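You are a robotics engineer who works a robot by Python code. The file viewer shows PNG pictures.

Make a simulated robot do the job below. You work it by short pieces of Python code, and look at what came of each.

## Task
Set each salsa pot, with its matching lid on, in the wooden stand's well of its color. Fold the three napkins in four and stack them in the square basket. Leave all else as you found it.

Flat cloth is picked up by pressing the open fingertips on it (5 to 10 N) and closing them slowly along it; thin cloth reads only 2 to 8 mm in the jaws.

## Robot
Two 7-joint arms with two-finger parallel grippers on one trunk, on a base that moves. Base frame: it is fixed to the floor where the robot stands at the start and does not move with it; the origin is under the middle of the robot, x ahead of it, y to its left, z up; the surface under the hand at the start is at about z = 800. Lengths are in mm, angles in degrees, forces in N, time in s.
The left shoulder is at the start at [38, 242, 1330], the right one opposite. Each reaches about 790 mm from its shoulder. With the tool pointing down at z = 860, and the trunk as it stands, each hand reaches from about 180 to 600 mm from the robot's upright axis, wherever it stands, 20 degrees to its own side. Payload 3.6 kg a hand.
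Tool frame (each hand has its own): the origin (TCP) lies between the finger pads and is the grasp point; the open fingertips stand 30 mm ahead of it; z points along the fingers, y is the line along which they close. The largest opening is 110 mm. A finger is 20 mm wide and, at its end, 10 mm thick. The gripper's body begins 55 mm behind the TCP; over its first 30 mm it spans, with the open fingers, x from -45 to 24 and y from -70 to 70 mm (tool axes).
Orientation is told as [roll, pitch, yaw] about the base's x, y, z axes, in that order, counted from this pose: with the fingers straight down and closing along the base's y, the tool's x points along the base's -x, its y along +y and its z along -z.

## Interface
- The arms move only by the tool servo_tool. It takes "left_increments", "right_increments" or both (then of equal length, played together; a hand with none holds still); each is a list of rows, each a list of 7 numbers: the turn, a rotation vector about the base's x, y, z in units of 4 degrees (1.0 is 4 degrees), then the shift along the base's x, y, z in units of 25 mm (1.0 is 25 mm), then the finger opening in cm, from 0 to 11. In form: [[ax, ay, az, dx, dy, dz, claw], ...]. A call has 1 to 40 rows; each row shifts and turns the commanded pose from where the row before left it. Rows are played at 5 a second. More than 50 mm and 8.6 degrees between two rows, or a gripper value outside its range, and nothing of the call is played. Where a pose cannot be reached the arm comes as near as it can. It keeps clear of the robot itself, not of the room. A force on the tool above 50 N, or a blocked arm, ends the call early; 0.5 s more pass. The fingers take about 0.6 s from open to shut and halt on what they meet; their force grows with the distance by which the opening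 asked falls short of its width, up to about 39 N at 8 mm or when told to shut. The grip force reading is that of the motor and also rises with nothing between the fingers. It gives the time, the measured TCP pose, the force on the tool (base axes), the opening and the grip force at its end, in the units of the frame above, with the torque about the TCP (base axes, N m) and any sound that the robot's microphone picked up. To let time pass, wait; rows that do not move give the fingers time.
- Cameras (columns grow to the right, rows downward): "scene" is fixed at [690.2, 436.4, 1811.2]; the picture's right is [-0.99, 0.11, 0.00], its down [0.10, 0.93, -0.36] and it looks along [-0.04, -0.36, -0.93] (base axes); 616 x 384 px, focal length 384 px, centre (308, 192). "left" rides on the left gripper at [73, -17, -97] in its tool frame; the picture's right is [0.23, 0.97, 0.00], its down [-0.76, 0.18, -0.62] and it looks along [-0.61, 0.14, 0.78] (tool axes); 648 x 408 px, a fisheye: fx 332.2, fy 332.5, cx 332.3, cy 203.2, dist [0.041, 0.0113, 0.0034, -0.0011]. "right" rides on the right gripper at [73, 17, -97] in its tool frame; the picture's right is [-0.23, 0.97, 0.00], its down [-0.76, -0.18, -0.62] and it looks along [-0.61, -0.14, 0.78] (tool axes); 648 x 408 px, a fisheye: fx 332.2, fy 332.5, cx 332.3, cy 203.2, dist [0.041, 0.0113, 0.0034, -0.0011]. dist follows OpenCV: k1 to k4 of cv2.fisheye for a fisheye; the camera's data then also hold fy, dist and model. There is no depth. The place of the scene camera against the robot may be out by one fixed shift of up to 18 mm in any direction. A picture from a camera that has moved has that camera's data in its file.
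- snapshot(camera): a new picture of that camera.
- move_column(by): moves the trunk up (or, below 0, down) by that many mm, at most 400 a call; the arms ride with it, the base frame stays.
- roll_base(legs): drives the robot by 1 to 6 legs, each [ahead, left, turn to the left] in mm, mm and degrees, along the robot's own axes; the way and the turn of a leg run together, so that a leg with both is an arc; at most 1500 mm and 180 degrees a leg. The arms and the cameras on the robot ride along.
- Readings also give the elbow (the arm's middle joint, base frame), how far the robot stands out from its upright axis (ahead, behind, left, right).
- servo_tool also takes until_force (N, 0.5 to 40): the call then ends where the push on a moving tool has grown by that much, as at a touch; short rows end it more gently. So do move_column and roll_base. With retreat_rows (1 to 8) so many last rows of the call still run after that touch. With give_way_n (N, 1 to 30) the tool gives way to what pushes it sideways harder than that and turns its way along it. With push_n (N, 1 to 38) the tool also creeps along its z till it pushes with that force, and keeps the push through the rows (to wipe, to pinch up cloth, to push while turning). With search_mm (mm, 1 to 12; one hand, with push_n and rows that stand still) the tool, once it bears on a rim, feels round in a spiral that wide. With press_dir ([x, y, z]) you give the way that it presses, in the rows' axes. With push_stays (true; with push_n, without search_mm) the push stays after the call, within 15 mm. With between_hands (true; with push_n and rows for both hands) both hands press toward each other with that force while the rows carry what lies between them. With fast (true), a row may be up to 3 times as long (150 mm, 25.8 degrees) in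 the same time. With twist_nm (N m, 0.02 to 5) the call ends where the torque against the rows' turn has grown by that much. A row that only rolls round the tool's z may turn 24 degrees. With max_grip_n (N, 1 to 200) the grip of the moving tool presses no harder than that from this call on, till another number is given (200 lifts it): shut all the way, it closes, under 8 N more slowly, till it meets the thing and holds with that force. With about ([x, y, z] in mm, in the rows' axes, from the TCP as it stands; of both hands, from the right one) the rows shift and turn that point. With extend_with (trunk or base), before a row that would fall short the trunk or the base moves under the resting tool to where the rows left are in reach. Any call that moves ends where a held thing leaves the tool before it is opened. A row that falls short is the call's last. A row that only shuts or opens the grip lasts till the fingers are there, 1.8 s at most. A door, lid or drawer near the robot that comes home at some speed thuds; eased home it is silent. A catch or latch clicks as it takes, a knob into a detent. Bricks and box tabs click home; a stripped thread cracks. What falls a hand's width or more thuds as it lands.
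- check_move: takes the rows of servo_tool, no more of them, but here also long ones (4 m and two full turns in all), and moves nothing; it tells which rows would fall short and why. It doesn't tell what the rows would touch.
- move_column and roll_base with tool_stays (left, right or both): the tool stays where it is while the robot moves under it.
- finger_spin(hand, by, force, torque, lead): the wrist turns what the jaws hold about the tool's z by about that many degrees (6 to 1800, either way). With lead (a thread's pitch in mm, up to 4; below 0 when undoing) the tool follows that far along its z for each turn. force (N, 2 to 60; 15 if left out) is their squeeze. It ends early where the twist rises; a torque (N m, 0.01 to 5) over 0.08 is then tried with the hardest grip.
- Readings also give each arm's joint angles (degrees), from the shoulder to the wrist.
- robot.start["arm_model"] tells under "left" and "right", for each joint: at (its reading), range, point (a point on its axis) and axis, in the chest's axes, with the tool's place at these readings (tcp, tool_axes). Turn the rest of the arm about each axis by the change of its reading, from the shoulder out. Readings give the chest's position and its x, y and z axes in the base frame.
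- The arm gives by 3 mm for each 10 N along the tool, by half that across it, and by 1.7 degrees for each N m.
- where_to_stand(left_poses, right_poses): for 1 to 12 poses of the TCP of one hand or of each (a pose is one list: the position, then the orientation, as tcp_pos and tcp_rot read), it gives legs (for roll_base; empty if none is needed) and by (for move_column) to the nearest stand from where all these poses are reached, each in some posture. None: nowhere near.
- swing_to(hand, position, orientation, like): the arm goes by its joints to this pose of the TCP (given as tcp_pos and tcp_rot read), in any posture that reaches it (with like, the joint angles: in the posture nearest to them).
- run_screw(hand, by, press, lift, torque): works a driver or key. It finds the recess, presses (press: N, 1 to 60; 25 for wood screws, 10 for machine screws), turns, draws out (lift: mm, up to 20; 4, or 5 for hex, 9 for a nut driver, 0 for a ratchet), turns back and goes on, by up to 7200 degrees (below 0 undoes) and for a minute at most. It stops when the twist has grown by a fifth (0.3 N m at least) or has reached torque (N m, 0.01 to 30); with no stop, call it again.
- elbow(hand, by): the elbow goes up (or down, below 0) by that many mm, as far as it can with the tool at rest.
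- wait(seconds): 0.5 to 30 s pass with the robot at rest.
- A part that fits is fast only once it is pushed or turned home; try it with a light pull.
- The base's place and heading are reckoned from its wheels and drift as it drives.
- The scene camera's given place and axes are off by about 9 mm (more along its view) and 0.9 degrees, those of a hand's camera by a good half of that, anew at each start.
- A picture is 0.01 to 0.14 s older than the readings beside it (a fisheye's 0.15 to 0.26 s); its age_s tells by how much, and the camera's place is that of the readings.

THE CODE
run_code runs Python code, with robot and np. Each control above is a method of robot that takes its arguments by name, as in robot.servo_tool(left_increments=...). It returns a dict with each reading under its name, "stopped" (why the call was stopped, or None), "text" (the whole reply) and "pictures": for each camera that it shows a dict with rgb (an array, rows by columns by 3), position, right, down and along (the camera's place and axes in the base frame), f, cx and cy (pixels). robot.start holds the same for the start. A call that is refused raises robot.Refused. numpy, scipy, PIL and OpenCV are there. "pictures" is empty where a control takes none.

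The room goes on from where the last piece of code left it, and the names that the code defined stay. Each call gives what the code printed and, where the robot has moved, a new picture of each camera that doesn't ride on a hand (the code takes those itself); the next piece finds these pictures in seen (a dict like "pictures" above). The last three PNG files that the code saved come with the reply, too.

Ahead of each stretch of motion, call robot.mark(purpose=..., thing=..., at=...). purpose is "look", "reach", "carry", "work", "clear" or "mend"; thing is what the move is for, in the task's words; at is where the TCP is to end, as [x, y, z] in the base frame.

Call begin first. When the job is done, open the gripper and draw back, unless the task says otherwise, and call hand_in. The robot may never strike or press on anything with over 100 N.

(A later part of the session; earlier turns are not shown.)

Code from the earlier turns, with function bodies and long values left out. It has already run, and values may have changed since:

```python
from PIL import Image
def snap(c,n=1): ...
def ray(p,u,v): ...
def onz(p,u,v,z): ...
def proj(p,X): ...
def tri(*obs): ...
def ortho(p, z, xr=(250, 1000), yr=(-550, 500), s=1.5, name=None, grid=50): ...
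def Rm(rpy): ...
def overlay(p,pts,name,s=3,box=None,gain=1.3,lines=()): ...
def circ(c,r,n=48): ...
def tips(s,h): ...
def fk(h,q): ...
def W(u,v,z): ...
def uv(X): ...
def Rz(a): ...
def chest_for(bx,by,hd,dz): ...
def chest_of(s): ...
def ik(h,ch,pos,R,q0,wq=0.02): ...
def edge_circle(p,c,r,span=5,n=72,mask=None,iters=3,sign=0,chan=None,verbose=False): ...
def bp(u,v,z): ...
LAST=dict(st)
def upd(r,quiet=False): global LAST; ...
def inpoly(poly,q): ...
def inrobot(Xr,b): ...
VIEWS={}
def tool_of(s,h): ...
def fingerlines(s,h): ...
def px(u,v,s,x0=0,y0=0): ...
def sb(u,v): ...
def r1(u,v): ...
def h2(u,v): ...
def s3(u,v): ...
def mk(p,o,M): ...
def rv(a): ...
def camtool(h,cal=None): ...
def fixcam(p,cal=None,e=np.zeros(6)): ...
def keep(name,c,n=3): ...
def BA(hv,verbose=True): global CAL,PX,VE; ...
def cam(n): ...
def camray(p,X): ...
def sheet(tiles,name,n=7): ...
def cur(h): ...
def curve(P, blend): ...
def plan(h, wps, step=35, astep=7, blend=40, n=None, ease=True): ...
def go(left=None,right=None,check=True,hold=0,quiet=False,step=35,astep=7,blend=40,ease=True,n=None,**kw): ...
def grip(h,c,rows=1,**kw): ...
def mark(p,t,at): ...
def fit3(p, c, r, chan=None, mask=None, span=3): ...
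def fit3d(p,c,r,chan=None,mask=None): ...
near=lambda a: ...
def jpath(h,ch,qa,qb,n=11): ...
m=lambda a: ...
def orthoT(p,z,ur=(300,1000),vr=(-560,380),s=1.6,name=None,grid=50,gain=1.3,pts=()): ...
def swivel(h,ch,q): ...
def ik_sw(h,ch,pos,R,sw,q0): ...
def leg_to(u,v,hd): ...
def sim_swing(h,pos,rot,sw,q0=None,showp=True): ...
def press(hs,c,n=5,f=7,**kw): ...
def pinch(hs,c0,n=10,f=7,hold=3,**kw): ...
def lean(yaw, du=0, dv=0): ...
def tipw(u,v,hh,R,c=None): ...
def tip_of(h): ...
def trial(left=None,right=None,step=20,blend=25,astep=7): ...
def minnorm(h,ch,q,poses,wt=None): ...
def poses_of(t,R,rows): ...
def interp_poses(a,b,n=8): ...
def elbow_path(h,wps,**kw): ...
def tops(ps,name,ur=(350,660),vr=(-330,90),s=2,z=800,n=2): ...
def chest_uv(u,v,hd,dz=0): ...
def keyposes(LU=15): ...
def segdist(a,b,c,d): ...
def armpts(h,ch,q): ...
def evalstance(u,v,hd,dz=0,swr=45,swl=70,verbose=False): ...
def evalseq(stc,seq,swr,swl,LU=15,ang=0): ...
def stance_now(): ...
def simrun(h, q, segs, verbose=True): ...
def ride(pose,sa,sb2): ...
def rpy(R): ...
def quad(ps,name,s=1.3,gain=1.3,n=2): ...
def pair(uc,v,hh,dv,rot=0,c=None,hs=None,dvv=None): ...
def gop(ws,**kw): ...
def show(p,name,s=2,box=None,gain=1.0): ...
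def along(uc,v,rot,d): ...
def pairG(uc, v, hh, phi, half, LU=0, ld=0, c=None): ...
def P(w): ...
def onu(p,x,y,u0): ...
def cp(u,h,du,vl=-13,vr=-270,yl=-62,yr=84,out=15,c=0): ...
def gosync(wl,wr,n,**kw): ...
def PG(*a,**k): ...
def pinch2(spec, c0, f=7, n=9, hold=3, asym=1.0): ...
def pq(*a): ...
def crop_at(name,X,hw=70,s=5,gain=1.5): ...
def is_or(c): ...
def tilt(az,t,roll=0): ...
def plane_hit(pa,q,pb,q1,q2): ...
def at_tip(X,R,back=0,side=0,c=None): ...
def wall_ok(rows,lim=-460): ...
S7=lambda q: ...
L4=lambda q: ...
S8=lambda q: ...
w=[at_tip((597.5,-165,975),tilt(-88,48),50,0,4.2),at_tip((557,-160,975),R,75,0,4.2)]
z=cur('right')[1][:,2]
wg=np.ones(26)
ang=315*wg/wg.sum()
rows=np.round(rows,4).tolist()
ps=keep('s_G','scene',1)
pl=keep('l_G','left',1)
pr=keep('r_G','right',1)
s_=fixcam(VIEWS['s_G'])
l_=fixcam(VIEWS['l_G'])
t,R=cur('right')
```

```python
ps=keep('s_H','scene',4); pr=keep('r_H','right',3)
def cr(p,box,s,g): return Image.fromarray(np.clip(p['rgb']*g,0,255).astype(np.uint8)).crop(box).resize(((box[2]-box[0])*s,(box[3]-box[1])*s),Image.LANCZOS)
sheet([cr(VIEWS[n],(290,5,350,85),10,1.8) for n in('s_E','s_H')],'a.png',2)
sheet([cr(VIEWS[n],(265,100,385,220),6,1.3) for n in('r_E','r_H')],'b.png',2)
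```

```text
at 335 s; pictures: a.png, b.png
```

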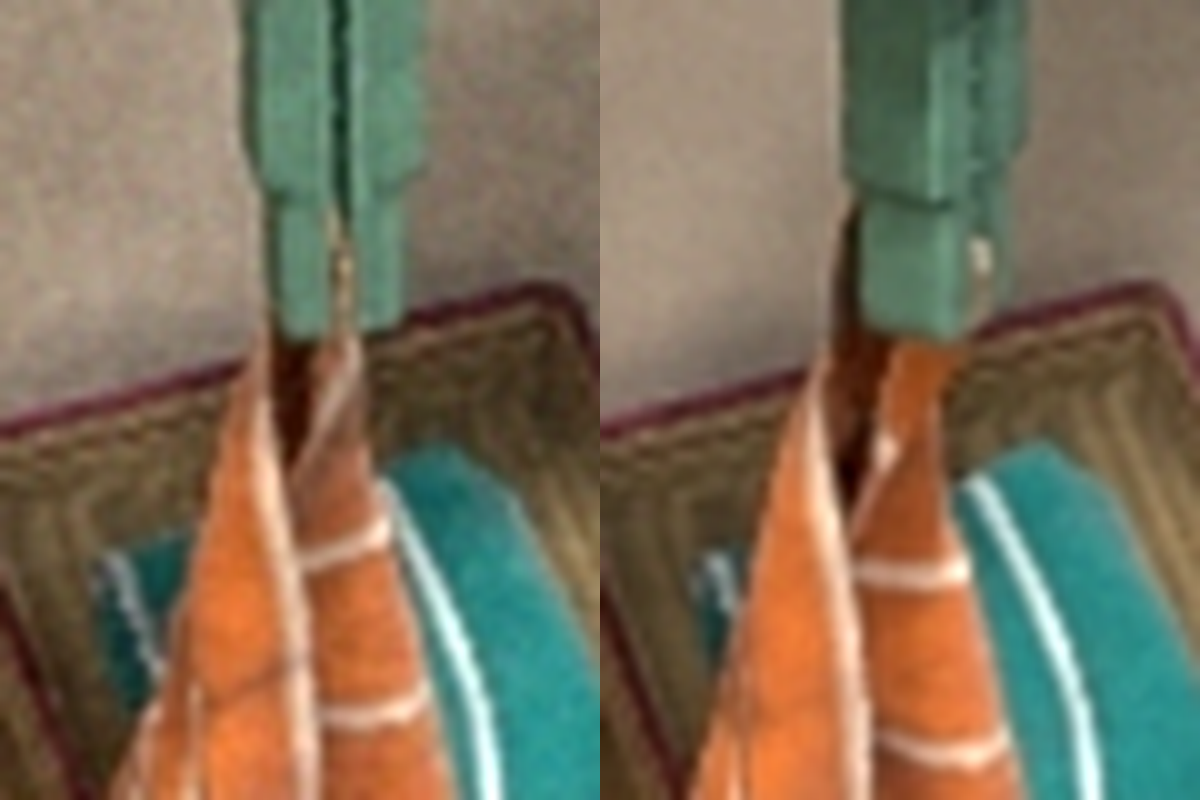

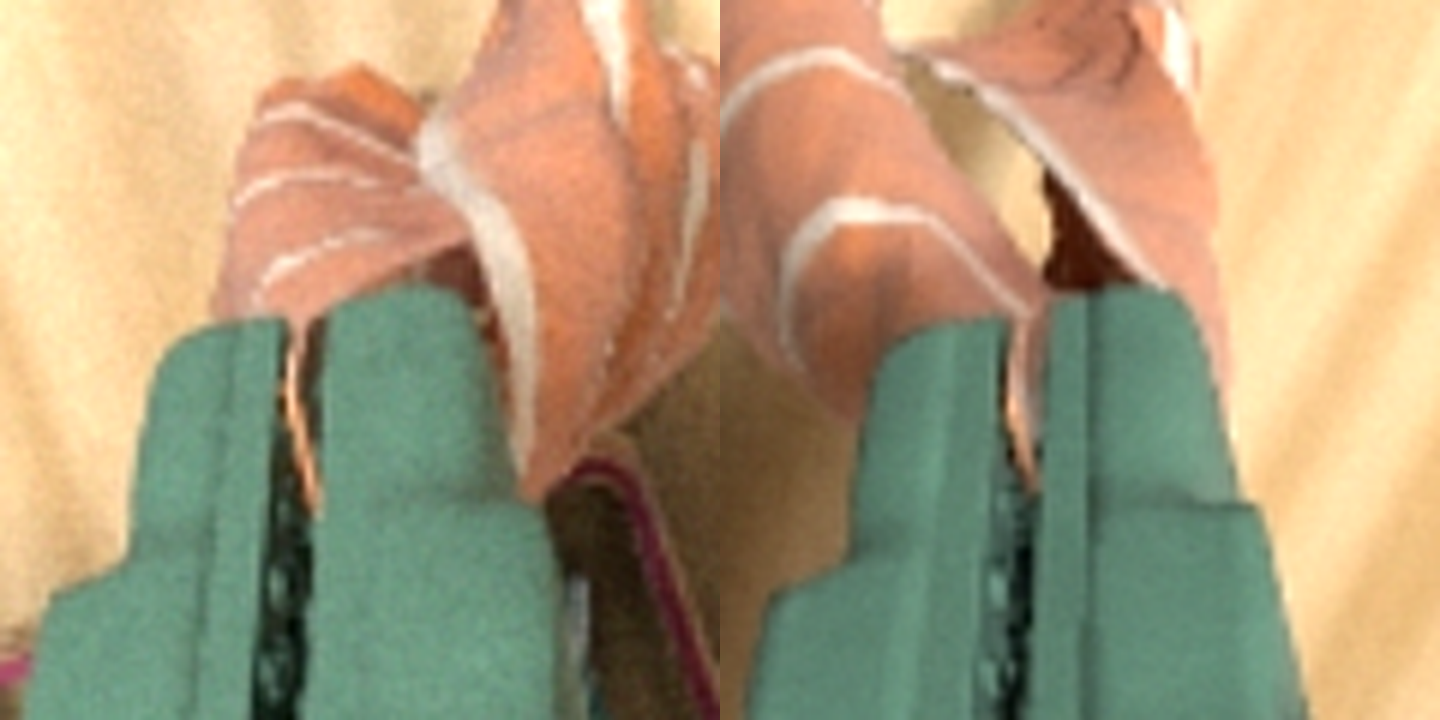

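```python
upd(robot.elbow(hand='right',by=-165))
def leanaz(yaw,az,a): return lean(yaw,a*np.cos(np.radians(az)),a*np.sin(np.radians(az)))
wr=[tipw(575,-150,420,leanaz(12,-85,30),0)]; wl=[at_tip((560,-110,975),tilt(-62,52),95,0,3.6)]
print(elbow_path('right',wr),elbow_path('left',wl),trial(wl,wr))
```

```text
t 336.3 stopped: None
  left uvz [ 517.3  -90.1 1043. ] rot [0.3, -50.1, -50.4] F [1.0, 0.5, 0.4] op 40.6 gf 0.1 q [62, 42, -96, 131, 30, -69, 84] el [ 526.  312. 1200.]
  right uvz [ 571.1 -212.3 1250.4] rot [13.8, 13.4, -39.6] F [1.0, 0.0, 0.0] op 1.6 gf 39.0 q [82, 20, -56, 88, 139, -132, 148] el [ 357. -425. 1293.]
  extra {'stops so far': 1}
(array([ 359., -421., 1288.]), array([  81.,   19.,  -54.,   88.,  138., -133.,  144.]), array([ 376., -370., 1243.]), array([  72.,    8.,  -41.,   83.,  141., -144.,  103.])) (array([ 522.,  327., 1204.]), array([ 62.,  45., -96., 133.,  29., -67.,  83.]), array([ 496.,  388., 1227.]), array([ 61.,  57., -97., 139.,  22., -58.,  79.])) (9, 'every row is in reach')
at 337 s; pictures: scene
```

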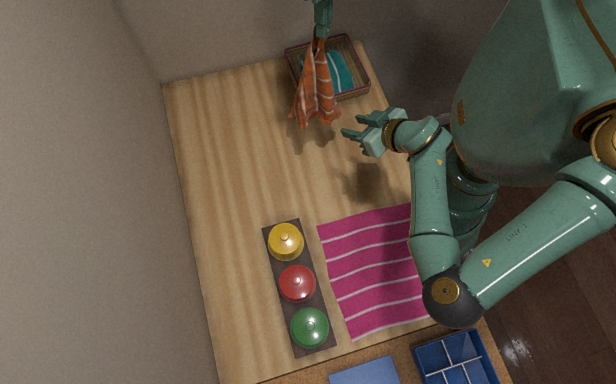

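```python
wr=[tipw(580,-185,420,leanaz(14,-88,31),0)]; wl=[at_tip((572,-140,975),tilt(-62,52),95,0,3.6)]
print(elbow_path('right',wr))
mark('work','orange napkin: turn its hem to the left hand',wr[-1][0])
gosync(wl,wr,14)
upd(robot.wait(seconds=3),True)
ps=keep('s_I','scene',1); pl=keep('l_I','left',1); pr=keep('r_I','right',1)
show(pr,'b.png',2,None,1.3); show(ps,'a.png',8,(260,40,400,190),1.6); show(pl,'c.png',4,(150,0,450,300),1.4)
```

```text
(array([ 358., -423., 1288.]), array([  81.,   19.,  -54.,   88.,  138., -133.,  144.]), array([ 367., -387., 1239.]), array([  71.,   11.,  -38.,   82.,  142., -146.,   98.]))
t 340.2 stopped: None
  left uvz [ 525.   -52.5 1051.8] rot [-0.1, -52.1, -51.6] F [1.1, 0.4, 0.4] op 37.8 gf 0.1 q [62, 51, -96, 135, 26, -60, 79] el [ 512.  360. 1217.]
  right uvz [ 580.8 -199.6 1246.2] rot [31.1, -0.8, 13.9] F [0.7, 0.2, 0.2] op 1.6 gf 38.4 q [73, 14, -42, 82, 141, -140, 94] el [ 364. -397. 1249.]
  extra {"left joints allow a turn about the tool's z of": [300.0, -170.0], "right joints allow a turn about the tool's z of": [120.0, -280.0], 'stops so far': 1}
at 344 s; pictures: scene, b.png, a.png, c.png
```

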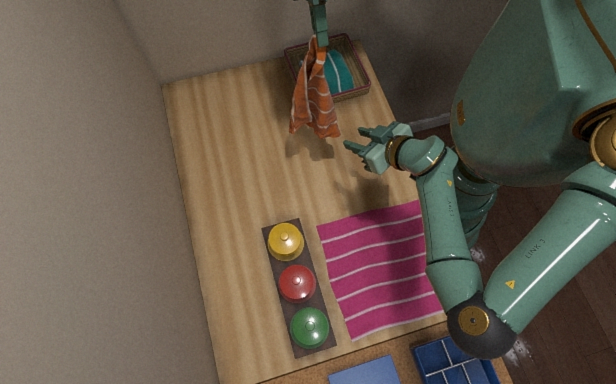

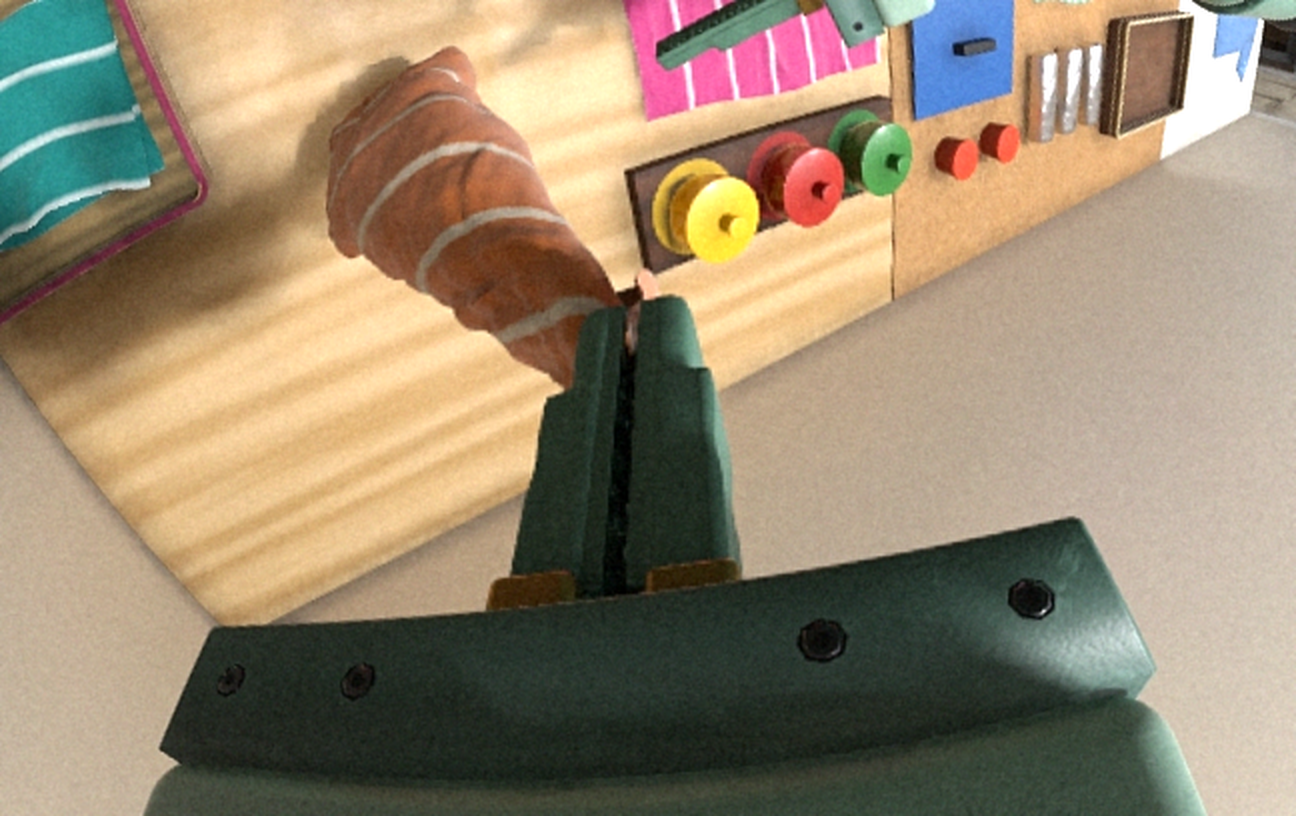

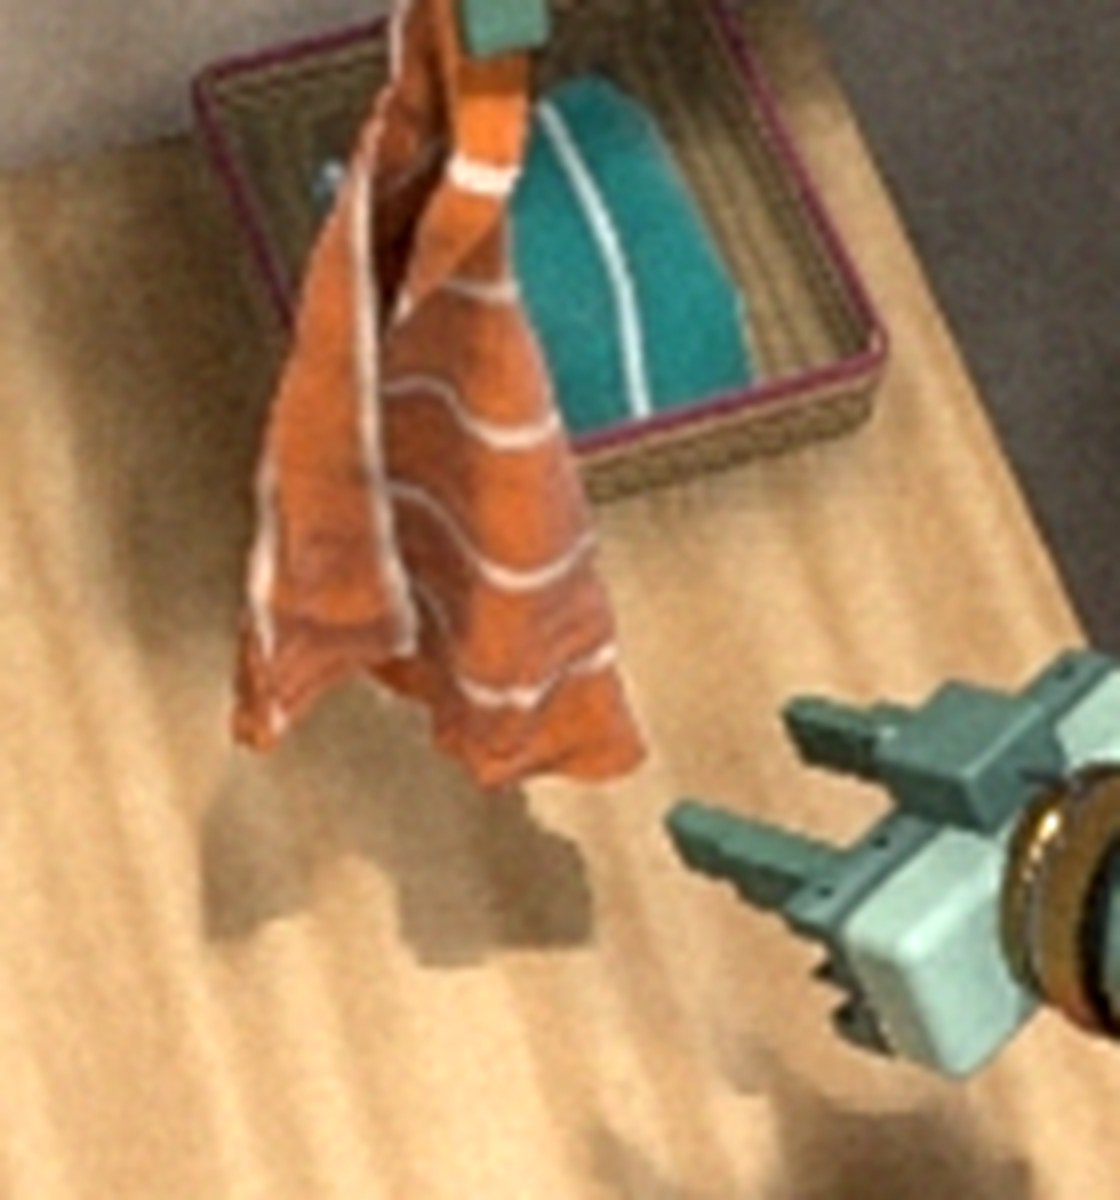

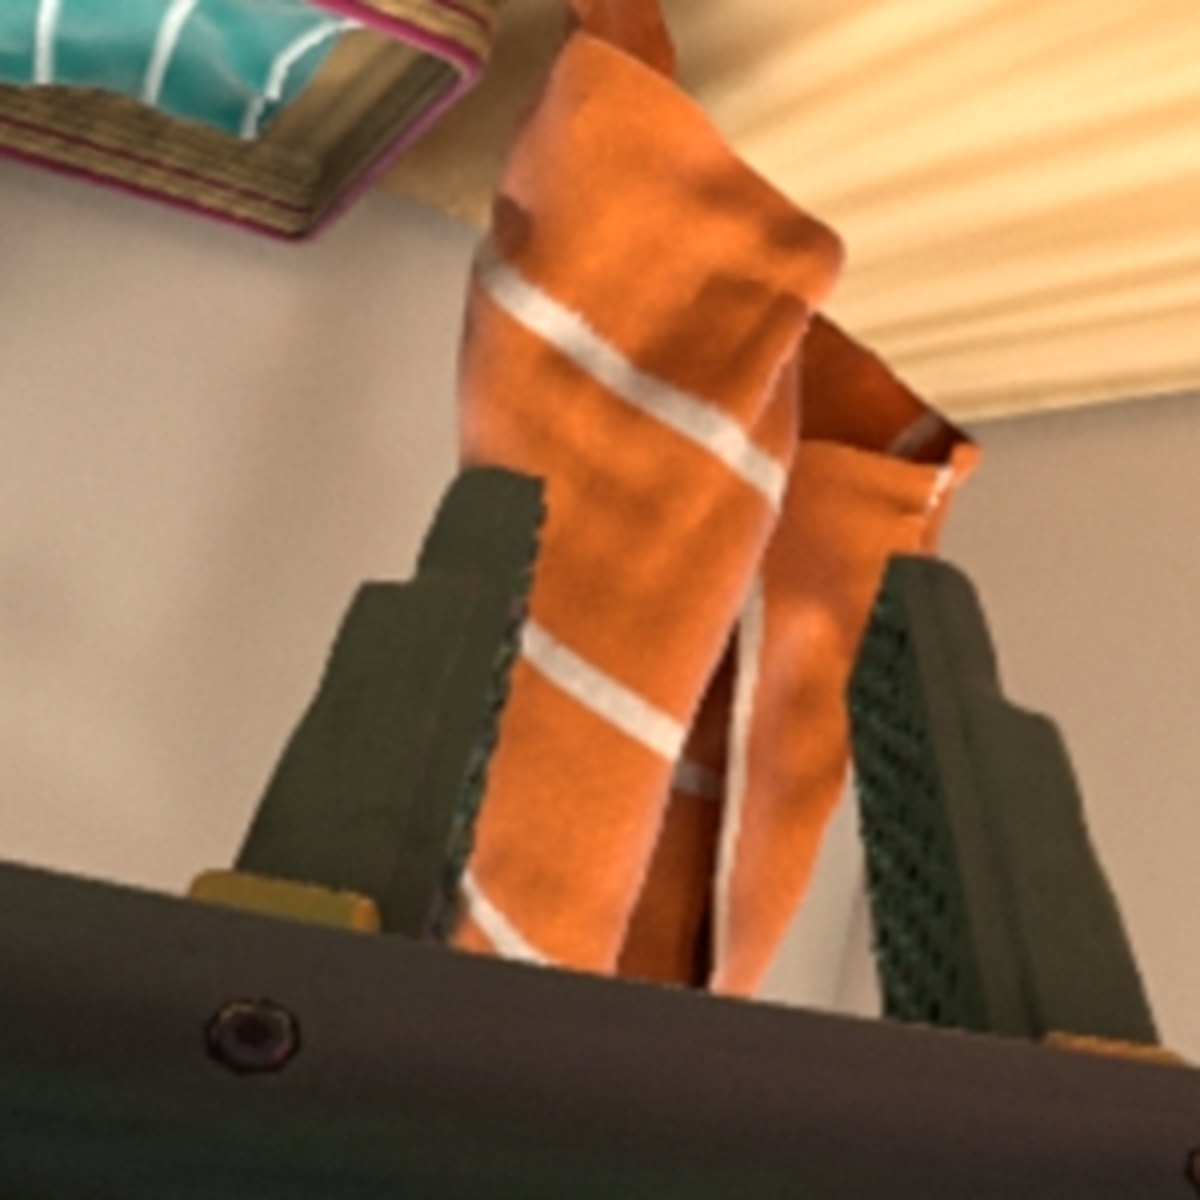

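```python
s_=fixcam(VIEWS['s_I']); l_=fixcam(VIEWS['l_I']); r_=fixcam(VIEWS['r_I']); print(uv(l_['position']))
def curve_hit(pa,q,pb,poly):
    d=ray(pa,*q); best=None
    for t in np.arange(300,1100,0.5):
        X=pa['position']+t*d
        if (X-pb['position'])@pb['along']<=20: continue
        a=proj(pb,X[None])[0]; P_=np.array(poly,float); dd=1e9
        for p0,p1 in zip(P_[:-1],P_[1:]):
            s=np.clip((a-p0)@(p1-p0)/((p1-p0)@(p1-p0)),0,1); dd=min(dd,np.linalg.norm(a-p0-s*(p1-p0)))
        if best is None or dd<best[0]: best=(dd,X)
    return uv(best[1]),round(best[0],1)
hem=[L4(q) for q in((700,1150),(712,990),(722,850),(733,700),(745,580),(755,440))]
for q in((372,350),(375,450),(392,530),(410,600),(416,655)): print('hem',q,curve_hit(s_,S8(q),l_,hem))
for nm,a,b in(('stripe1 end',(279,714),(940,475)),('flute',(258,748),(975,445)),('Dfl bottom',(487,786),(843,255)),('Dfl s5',(490,700),(760,480)),('Dfl s4',(500,578),(680,750)),('Dfl near',(640,765),(580,33))):
    X,e=tri((s_,*S8(a)),(l_,*L4(b))); print(nm,uv(X),e)
print('inner s3',curve_hit(s_,S8((410,488)),l_,[L4((675,772)),L4((720,783))]))
edge=[L4(q) for q in((800,440),(870,448),(940,470))]
for q in((400,656),(370,658),(330,675)): print('edge',q,curve_hit(s_,S8(q),l_,edge))
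```

```text
[ 454.5   51.  1057.8]
hem (372, 350) (array([ 613.3, -166. , 1130.2]), np.float64(8.1))
hem (375, 450) (array([ 613.3, -162.8, 1090.6]), np.float64(0.1))
hem (392, 530) (array([ 608. , -163.1, 1049.9]), np.float64(0.1))
hem (410, 600) (array([ 602.7, -161.3, 1013.9]), np.float64(0.1))
hem (416, 655) (array([ 600.4, -161.1,  982.8]), np.float64(2.3))
stripe1 end [ 645.2 -156.4  976.9] [0.6, 0.6]
flute [ 652.7 -153.3  967.3] [1.8, 1.8]
Dfl bottom [ 586.8 -126.   956.9] [1.0, 1.0]
Dfl s5 [ 584.5 -132.8  998.7] [2.5, 2.5]
Dfl s4 [ 581.9 -140.9 1047.9] [0.6, 0.6]
Dfl near [ 532.2 -132.1  935.8] [2.2, 2.2]
inner s3 (array([ 599.6, -173.7, 1052.4]), np.float64(3.6))
edge (400, 656) (array([ 605.3, -161.7,  983.4]), np.float64(5.3))
edge (370, 658) (array([ 613.5, -166.5,  978.4]), np.float64(0.2))
edge (330, 675) (array([ 626.7, -165.6,  975.7]), np.float64(0.1))
at 344 s; pictures: none, as the robot has not moved
```

```python
RH=tilt(-66,55)
w=[at_tip((613,-163,1088),RH,25,3,1.8)]
print(elbow_path('left',w))
mark('reach','orange napkin: its hem',at_tip((613,-163,1088),RH,-22,3,1.8)[0])
go(w,step=20,astep=5)
pl=keep('l_J','left',1); ps=keep('s_J','scene',1); show(pl,'c.png',4,(170,0,470,300),1.5); show(ps,'a.png',8,(260,40,400,190),1.6)
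g=fixcam(pl)
for X in((613.3,-162.8,1090.6),(608,-163,1050),(602.7,-161.3,1014),(600.4,-161,983)): print(((proj(g,W(*X)[None])[0]+.5-[170,0])*4).round())
```

```text
(array([ 551.,  308., 1268.]), array([ 78.,  43., -94., 121.,  45., -49.,  67.]), array([ 551.,  308., 1268.]), array([ 78.,  43., -94., 121.,  45., -49.,  67.]))
t 345.6 stopped: None
  left uvz [ 597.2 -120.5 1120.1] rot [0.2, -55.0, -55.8] F [1.0, 0.2, 0.6] op 18.6 gf 0.2 q [79, 42, -94, 121, 44, -49, 68] el [ 552.  308. 1269.]
  right uvz [ 581.3 -199.9 1245.5] rot [31.0, -0.9, 13.9] F [0.7, -0.2, 0.3] op 1.6 gf 39.0 q [73, 14, -42, 82, 141, -139, 94] el [ 364. -397. 1248.]
  extra {"left joints allow a turn about the tool's z of": [310.0, -160.0], 'stops so far': 1}
[603. 507.]
[626. 203.]
[650. -45.]
[ 678. -224.]
at 346 s; pictures: scene, c.png, a.png
```

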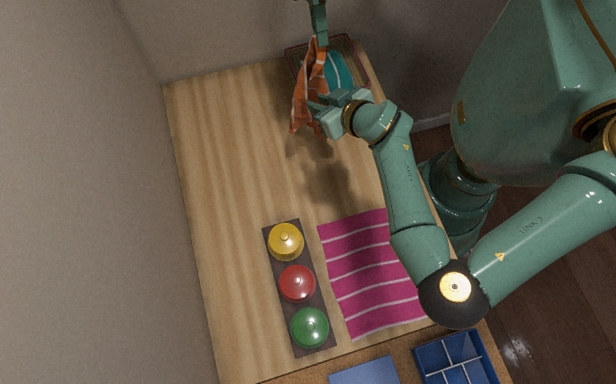

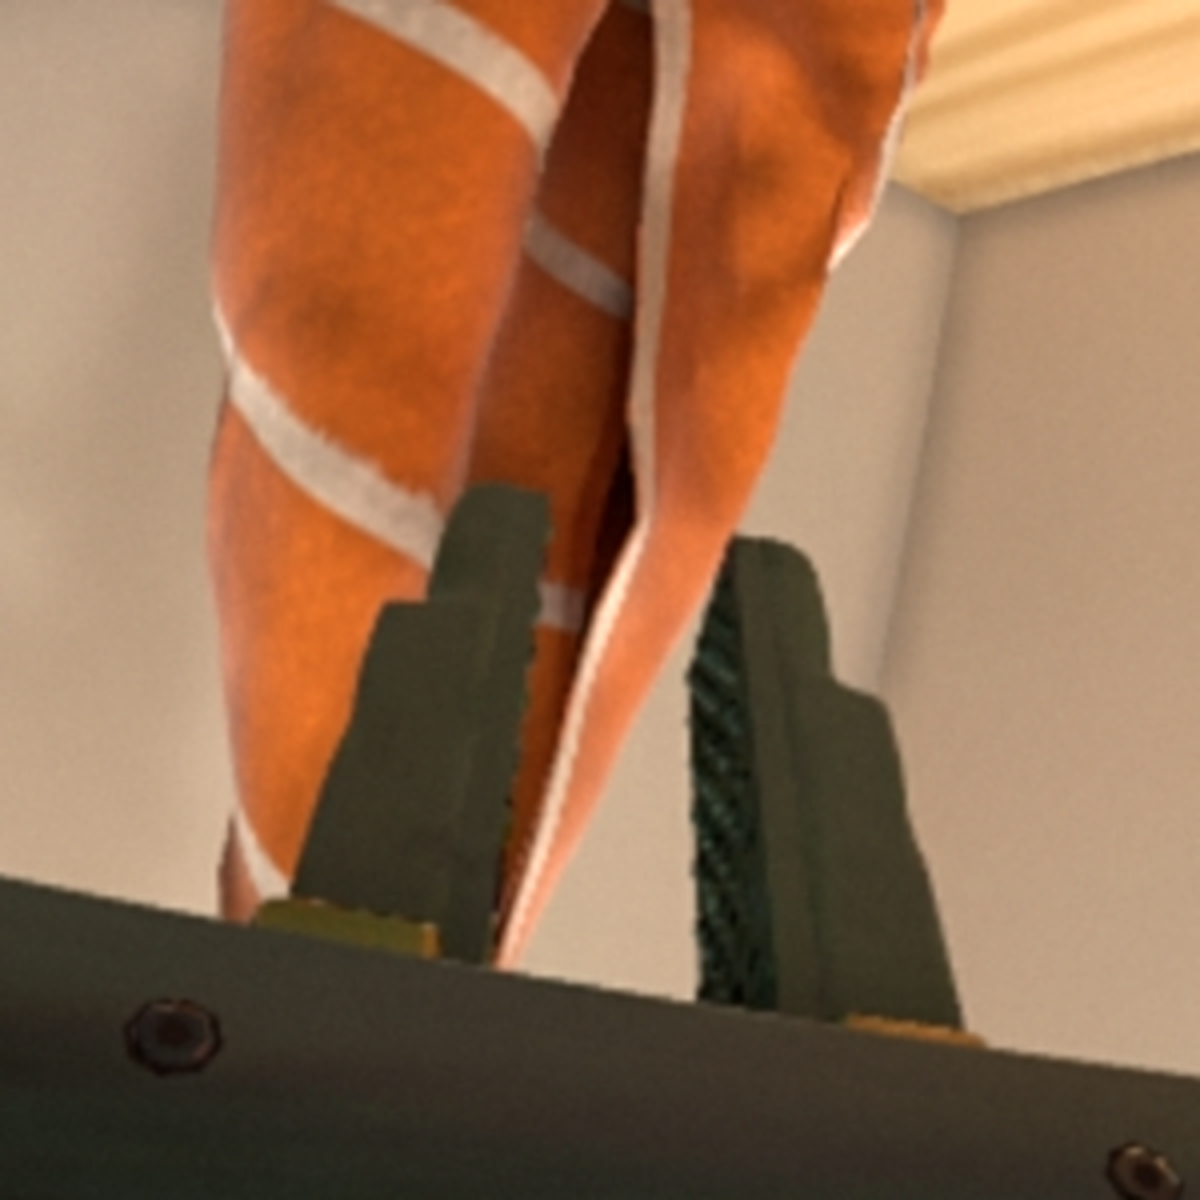

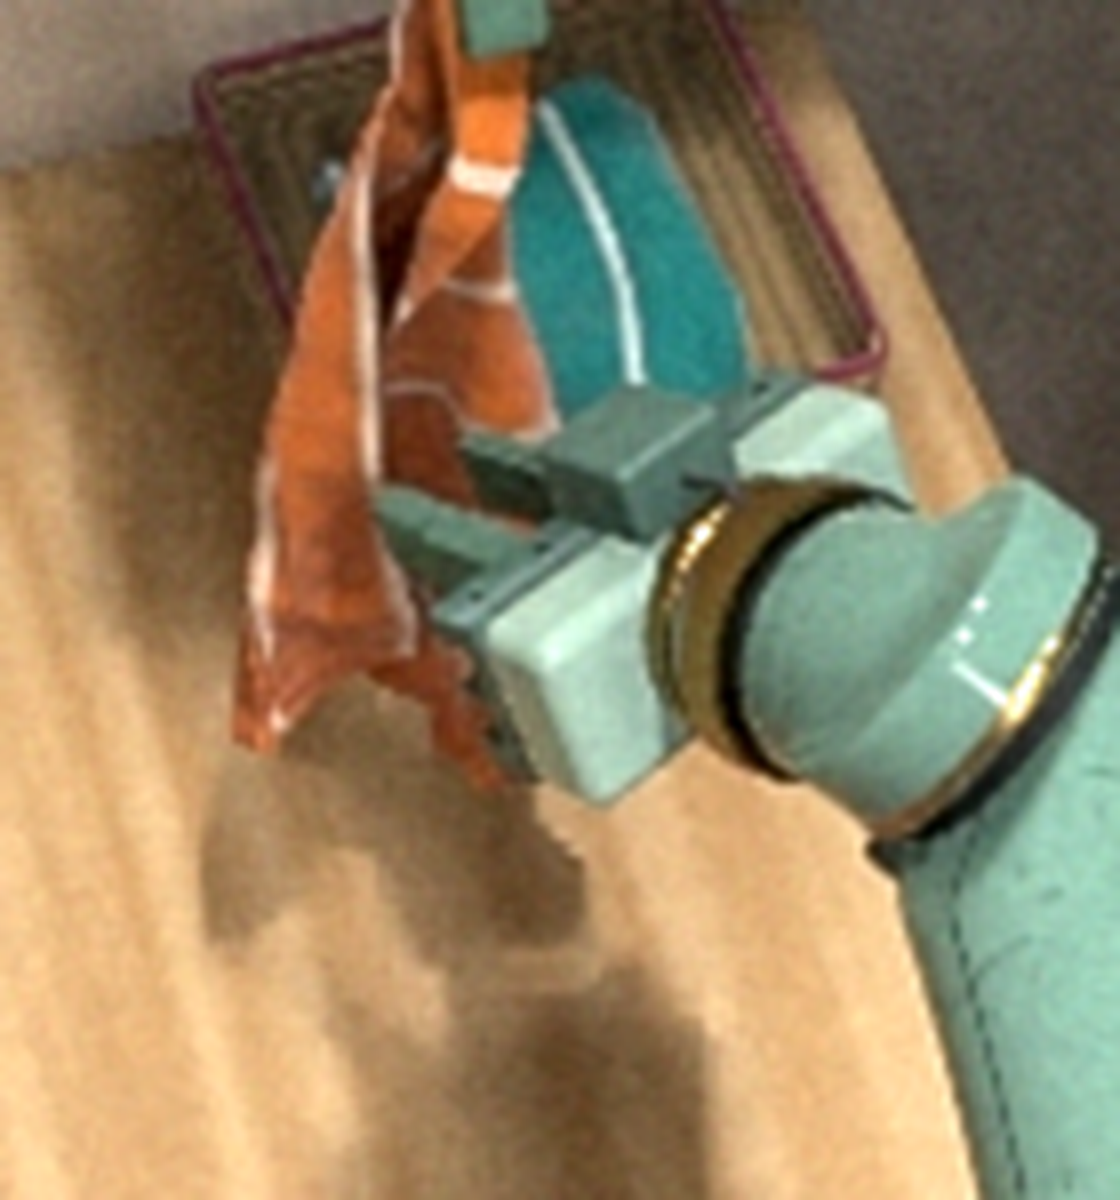

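```python
w=[at_tip((613,-163,1090),RH,-22,5,1.8),at_tip((613,-159,1045),RH,-24,5,1.6)]
go(w,step=12,astep=5,blend=10)
pl=keep('l_K','left',1); ps=keep('s_K','scene',1); show(pl,'c.png',4,(170,0,470,300),1.5); show(ps,'a.png',8,(260,40,400,190),1.6)
```

```text
t 347.8 stopped: None
  left uvz [ 616.  -153.1 1047.2] rot [-0.4, -55.2, -55.4] F [1.2, 0.4, 0.5] op 15.7 gf 0.1 q [70, 35, -95, 107, 34, -40, 66] el [ 549.  271. 1225.]
  right uvz [ 581.4 -200.  1245.4] rot [31.0, -0.9, 13.9] F [0.7, -0.2, 0.2] op 1.6 gf 38.7 q [73, 13, -42, 82, 141, -139, 94] el [ 364. -397. 1248.]
  extra {"left joints allow a turn about the tool's z of": [320.0, -170.0], 'stops so far': 1}
at 349 s; pictures: scene, c.png, a.png
```

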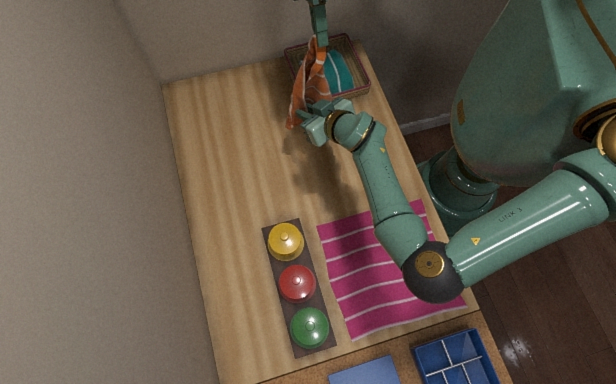

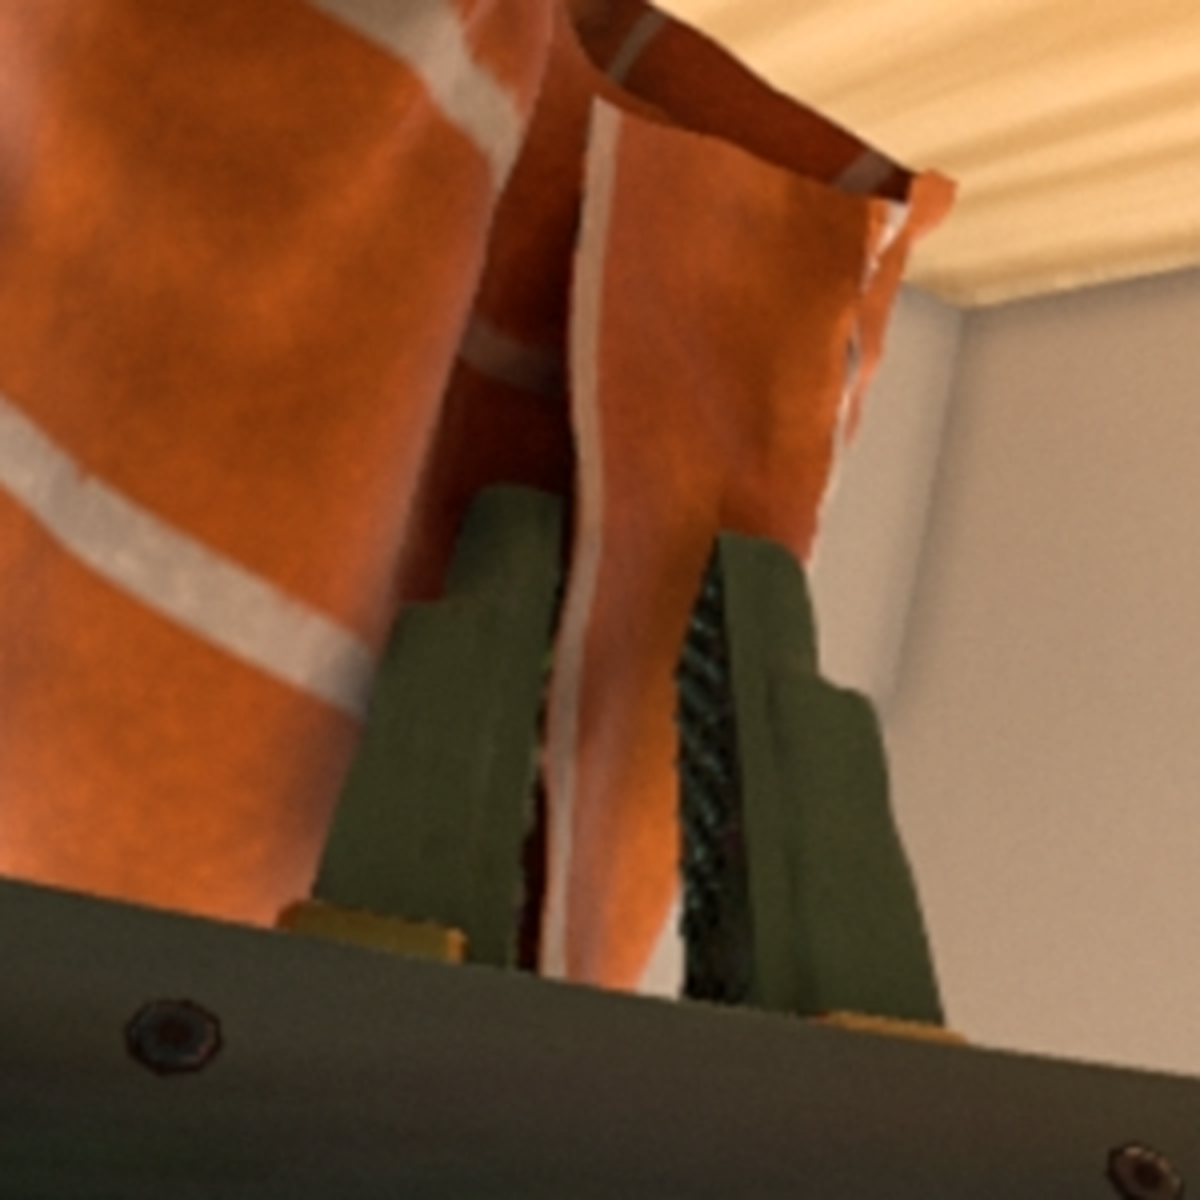

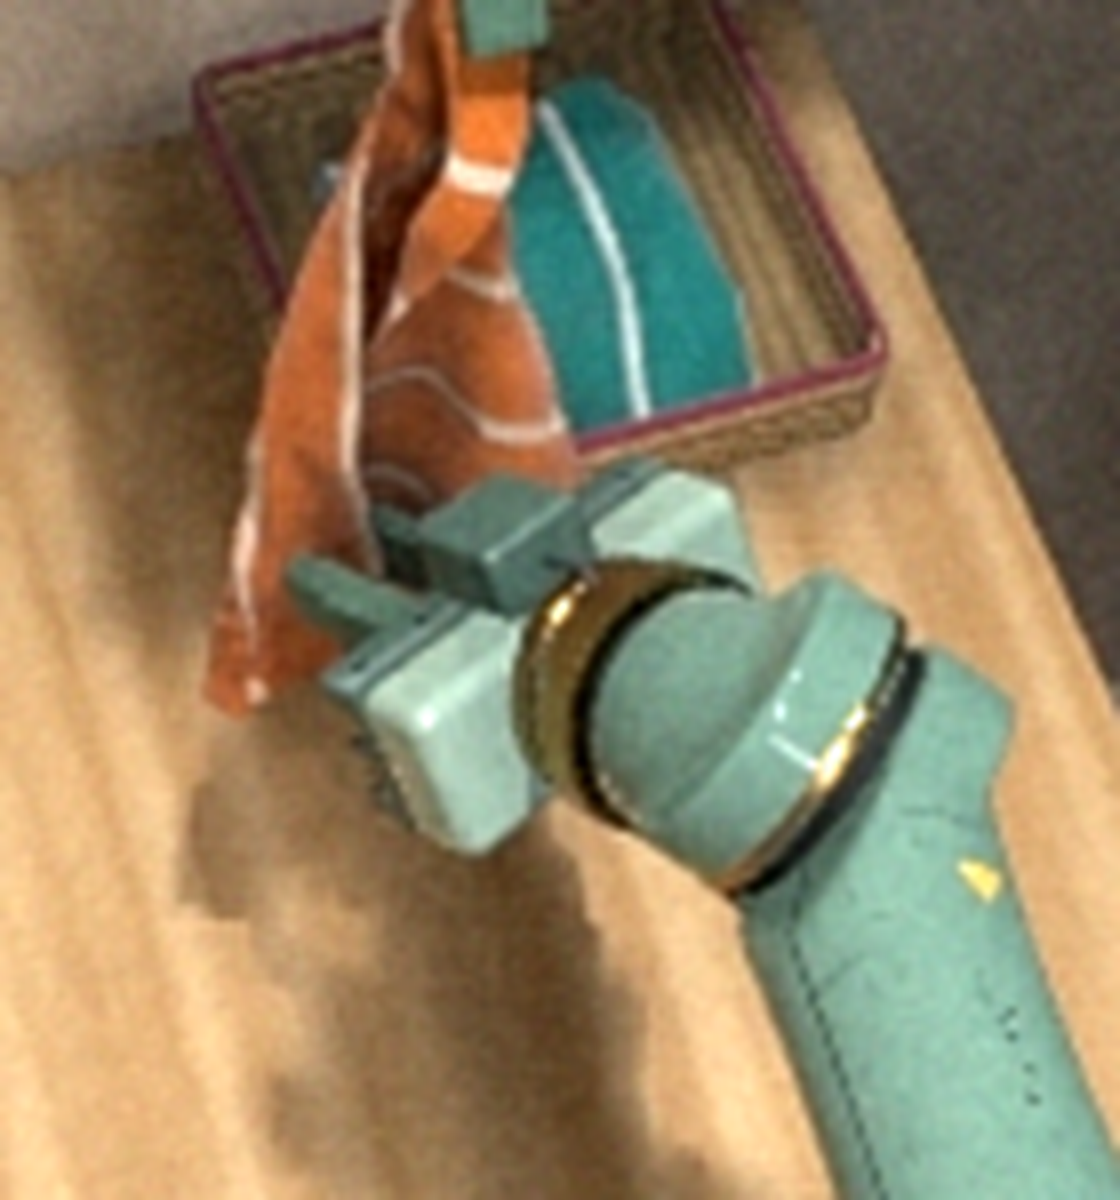

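```python
t0=tip_of('left'); print(t0)
RH2=tilt(-50,57)
w=[at_tip((t0[0]+1,t0[1]-1,t0[2]-20),tilt(-56,56),0,0,1.6),at_tip((t0[0]+0,t0[1]-1,t0[2]-41),RH2,0,0,1.6)]
go(w,step=8,astep=3,blend=10)
pl=keep('l_L','left',1); ps=keep('s_L','scene',1); show(pl,'c.png',5,(220,40,440,260),1.7); show(ps,'a.png',10,(270,70,370,170),1.6)
```

```text
[ 625.9 -175.6 1030.1]
t 350.7 stopped: None
  left uvz [ 609.8 -157.2 1006.1] rot [0.1, -56.8, -40.0] F [1.1, 0.6, 0.7] op 15.7 gf 0.1 q [55, 29, -87, 105, 19, -60, 84] el [ 517.  250. 1157.]
  right uvz [ 581.3 -200.  1245.5] rot [31.0, -0.9, 13.9] F [0.7, -0.1, 0.2] op 1.6 gf 39.1 q [73, 13, -42, 82, 141, -139, 94] el [ 364. -396. 1249.]
  extra {"left joints allow a turn about the tool's z of": [320.0, -160.0], 'stops so far': 1}
at 351 s; pictures: scene, c.png, a.png
```

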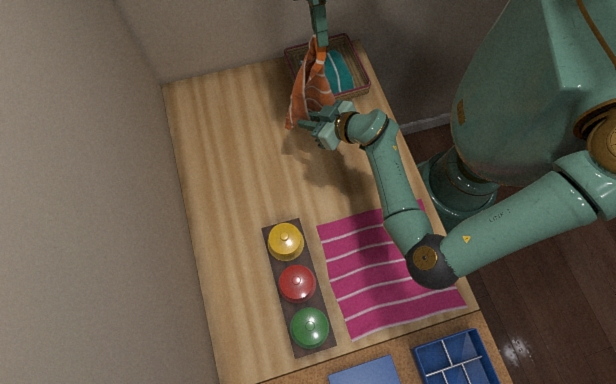

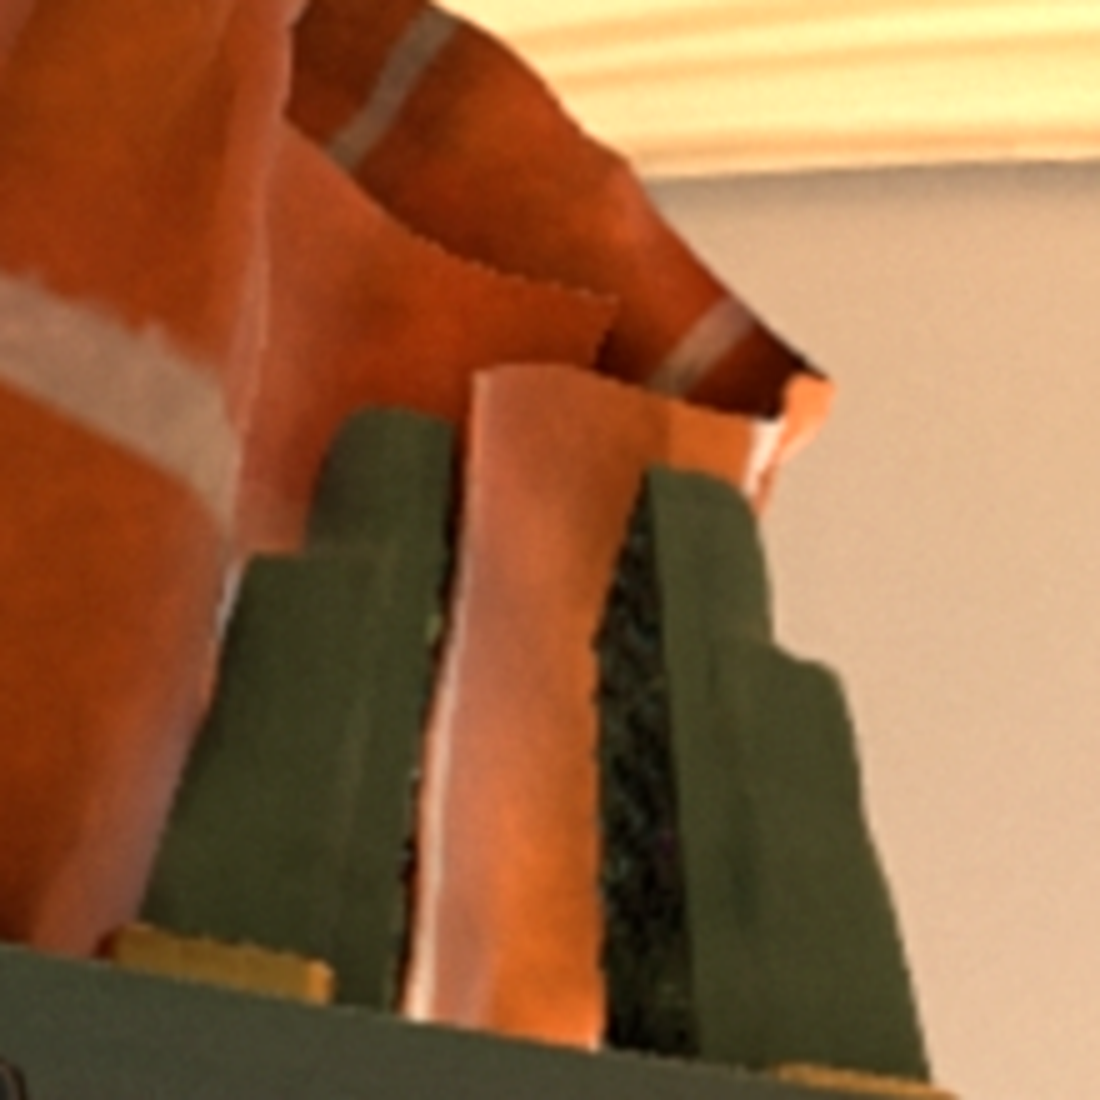

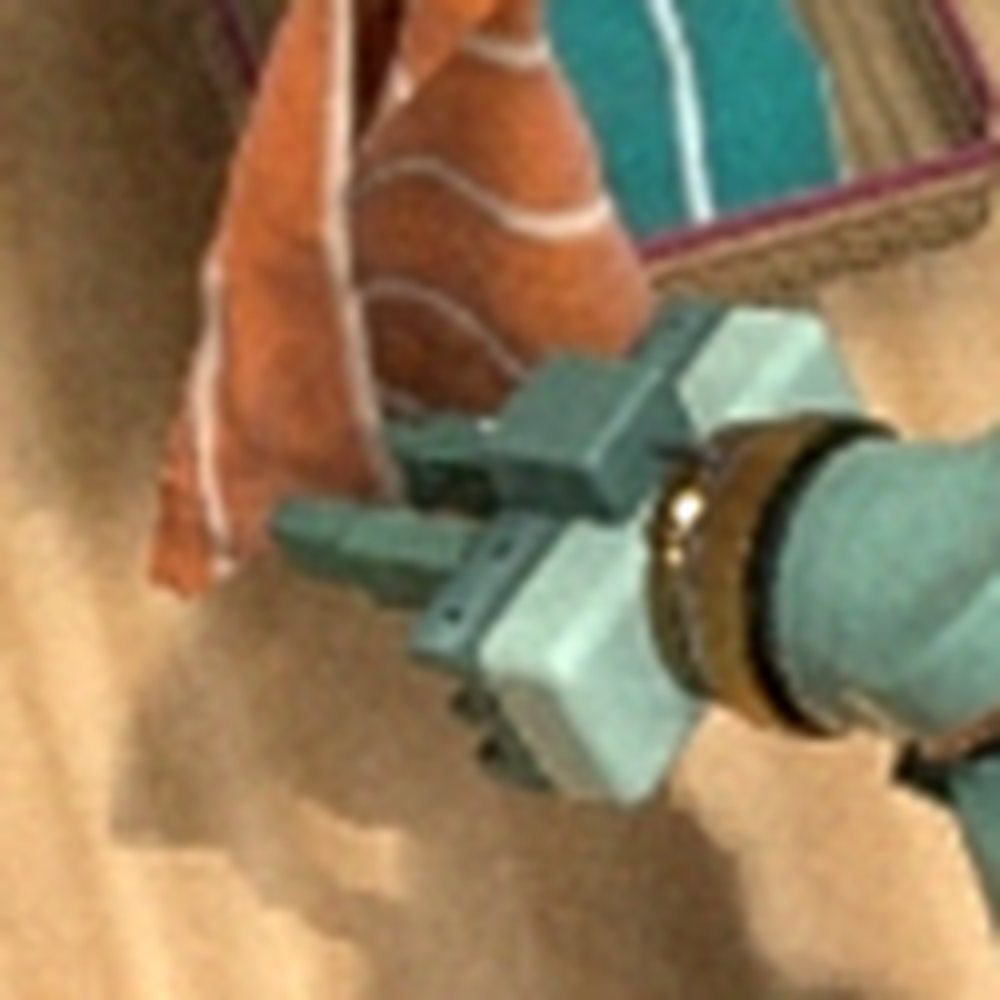

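```python
mark('work','orange napkin: spread it by its hem corners',W(615,-15,1150))
grip('left',0,2)
wl=[tipw(628,-110,215,tilt(-56,50),0),tipw(622,-45,280,tilt(-60,36),0),tipw(615,-15,328,lean(-68,-20,12),0)]
wr=[tipw(590,-205,405,lean(38,-6,-24),0),tipw(605,-240,362,lean(68,-16,-15),0),tipw(613,-260,330,lean(90,-20,-8),0)]
print(elbow_path('right',wr),elbow_path('left',wl))
gosync(wl,wr,18)
upd(robot.wait(seconds=1.5))
ps=keep('s_M','scene',1); pl=keep('l_M','left',1); pr=keep('r_M','right',1)
quad([pl,pr],'b.png',s=1.5,gain=1.4); show(ps,'a.png',5,(250,20,450,240),1.5)
```

```text
t 352.1 stopped: None
  left uvz [ 609.5 -157.4 1005.9] rot [0.1, -56.7, -39.7] F [0.9, 0.7, 0.6] op 1.6 gf 39.2 q [54, 28, -86, 105, 19, -60, 84] el [ 516.  250. 1156.]
  right uvz [ 581.3 -200.1 1245.4] rot [31.0, -0.9, 13.9] F [0.7, -0.1, 0.4] op 1.6 gf 38.9 q [73, 13, -42, 82, 141, -139, 94] el [ 364. -396. 1248.]
  extra {'left_mean force': [1.04, 0.52, 0.68], 'right_mean force': [0.71, -0.13, 0.27], "left joints allow a turn about the tool's z of": [320.0, -160.0], 'stops so far': 1}
(array([ 364., -395., 1246.]), array([  72.,   13.,  -41.,   82.,  140., -141.,   91.]), array([ 332., -321., 1134.]), array([  48.,    1.,  -20.,   98.,  101., -164.,    9.])) (array([ 522.,  267., 1170.]), array([ 57.,  32., -87., 108.,  23., -59.,  81.]), array([ 554.,  317., 1365.]), array([ 102.,   45., -101.,  125.,   96.,  -89.,   51.]))
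t 356.8 stopped: None
  left uvz [ 605.1   -8.1 1155.6] rot [17.5, -15.7, -70.3] F [0.8, 0.3, 0.0] op 1.6 gf 39.3 q [103, 45, -102, 125, 97, -88, 51] el [ 553.  317. 1368.]
  right uvz [ 602.9 -263.4 1158.5] rot [-18.4, -10.9, 91.9] F [0.6, -0.2, 0.8] op 1.6 gf 39.0 q [56, 15, -37, 98, 99, -138, 2] el [ 326. -395. 1171.]
  extra {"left joints allow a turn about the tool's z of": [220.0, -120.0], "right joints allow a turn about the tool's z of": [170.0, -180.0], 'stops so far': 1}
t 358.8 stopped: None
  left uvz [ 605.2   -8.3 1155.6] rot [17.5, -15.8, -70.2] F [0.8, 0.1, -0.1] op 1.6 gf 39.0 q [103, 45, -102, 125, 96, -88, 51] el [ 553.  318. 1368.]
  right uvz [ 602.9 -264.  1158.4] rot [-18.4, -10.9, 91.8] F [0.7, -0.3, 0.6] op 1.6 gf 38.8 q [56, 15, -37, 98, 99, -137, 2] el [ 326. -395. 1171.]
  extra {'left_mean force': [0.85, 0.17, -0.08], 'right_mean force': [0.67, -0.28, 0.61], 'stops so far': 1}
at 360 s; pictures: scene, b.png, a.png
```

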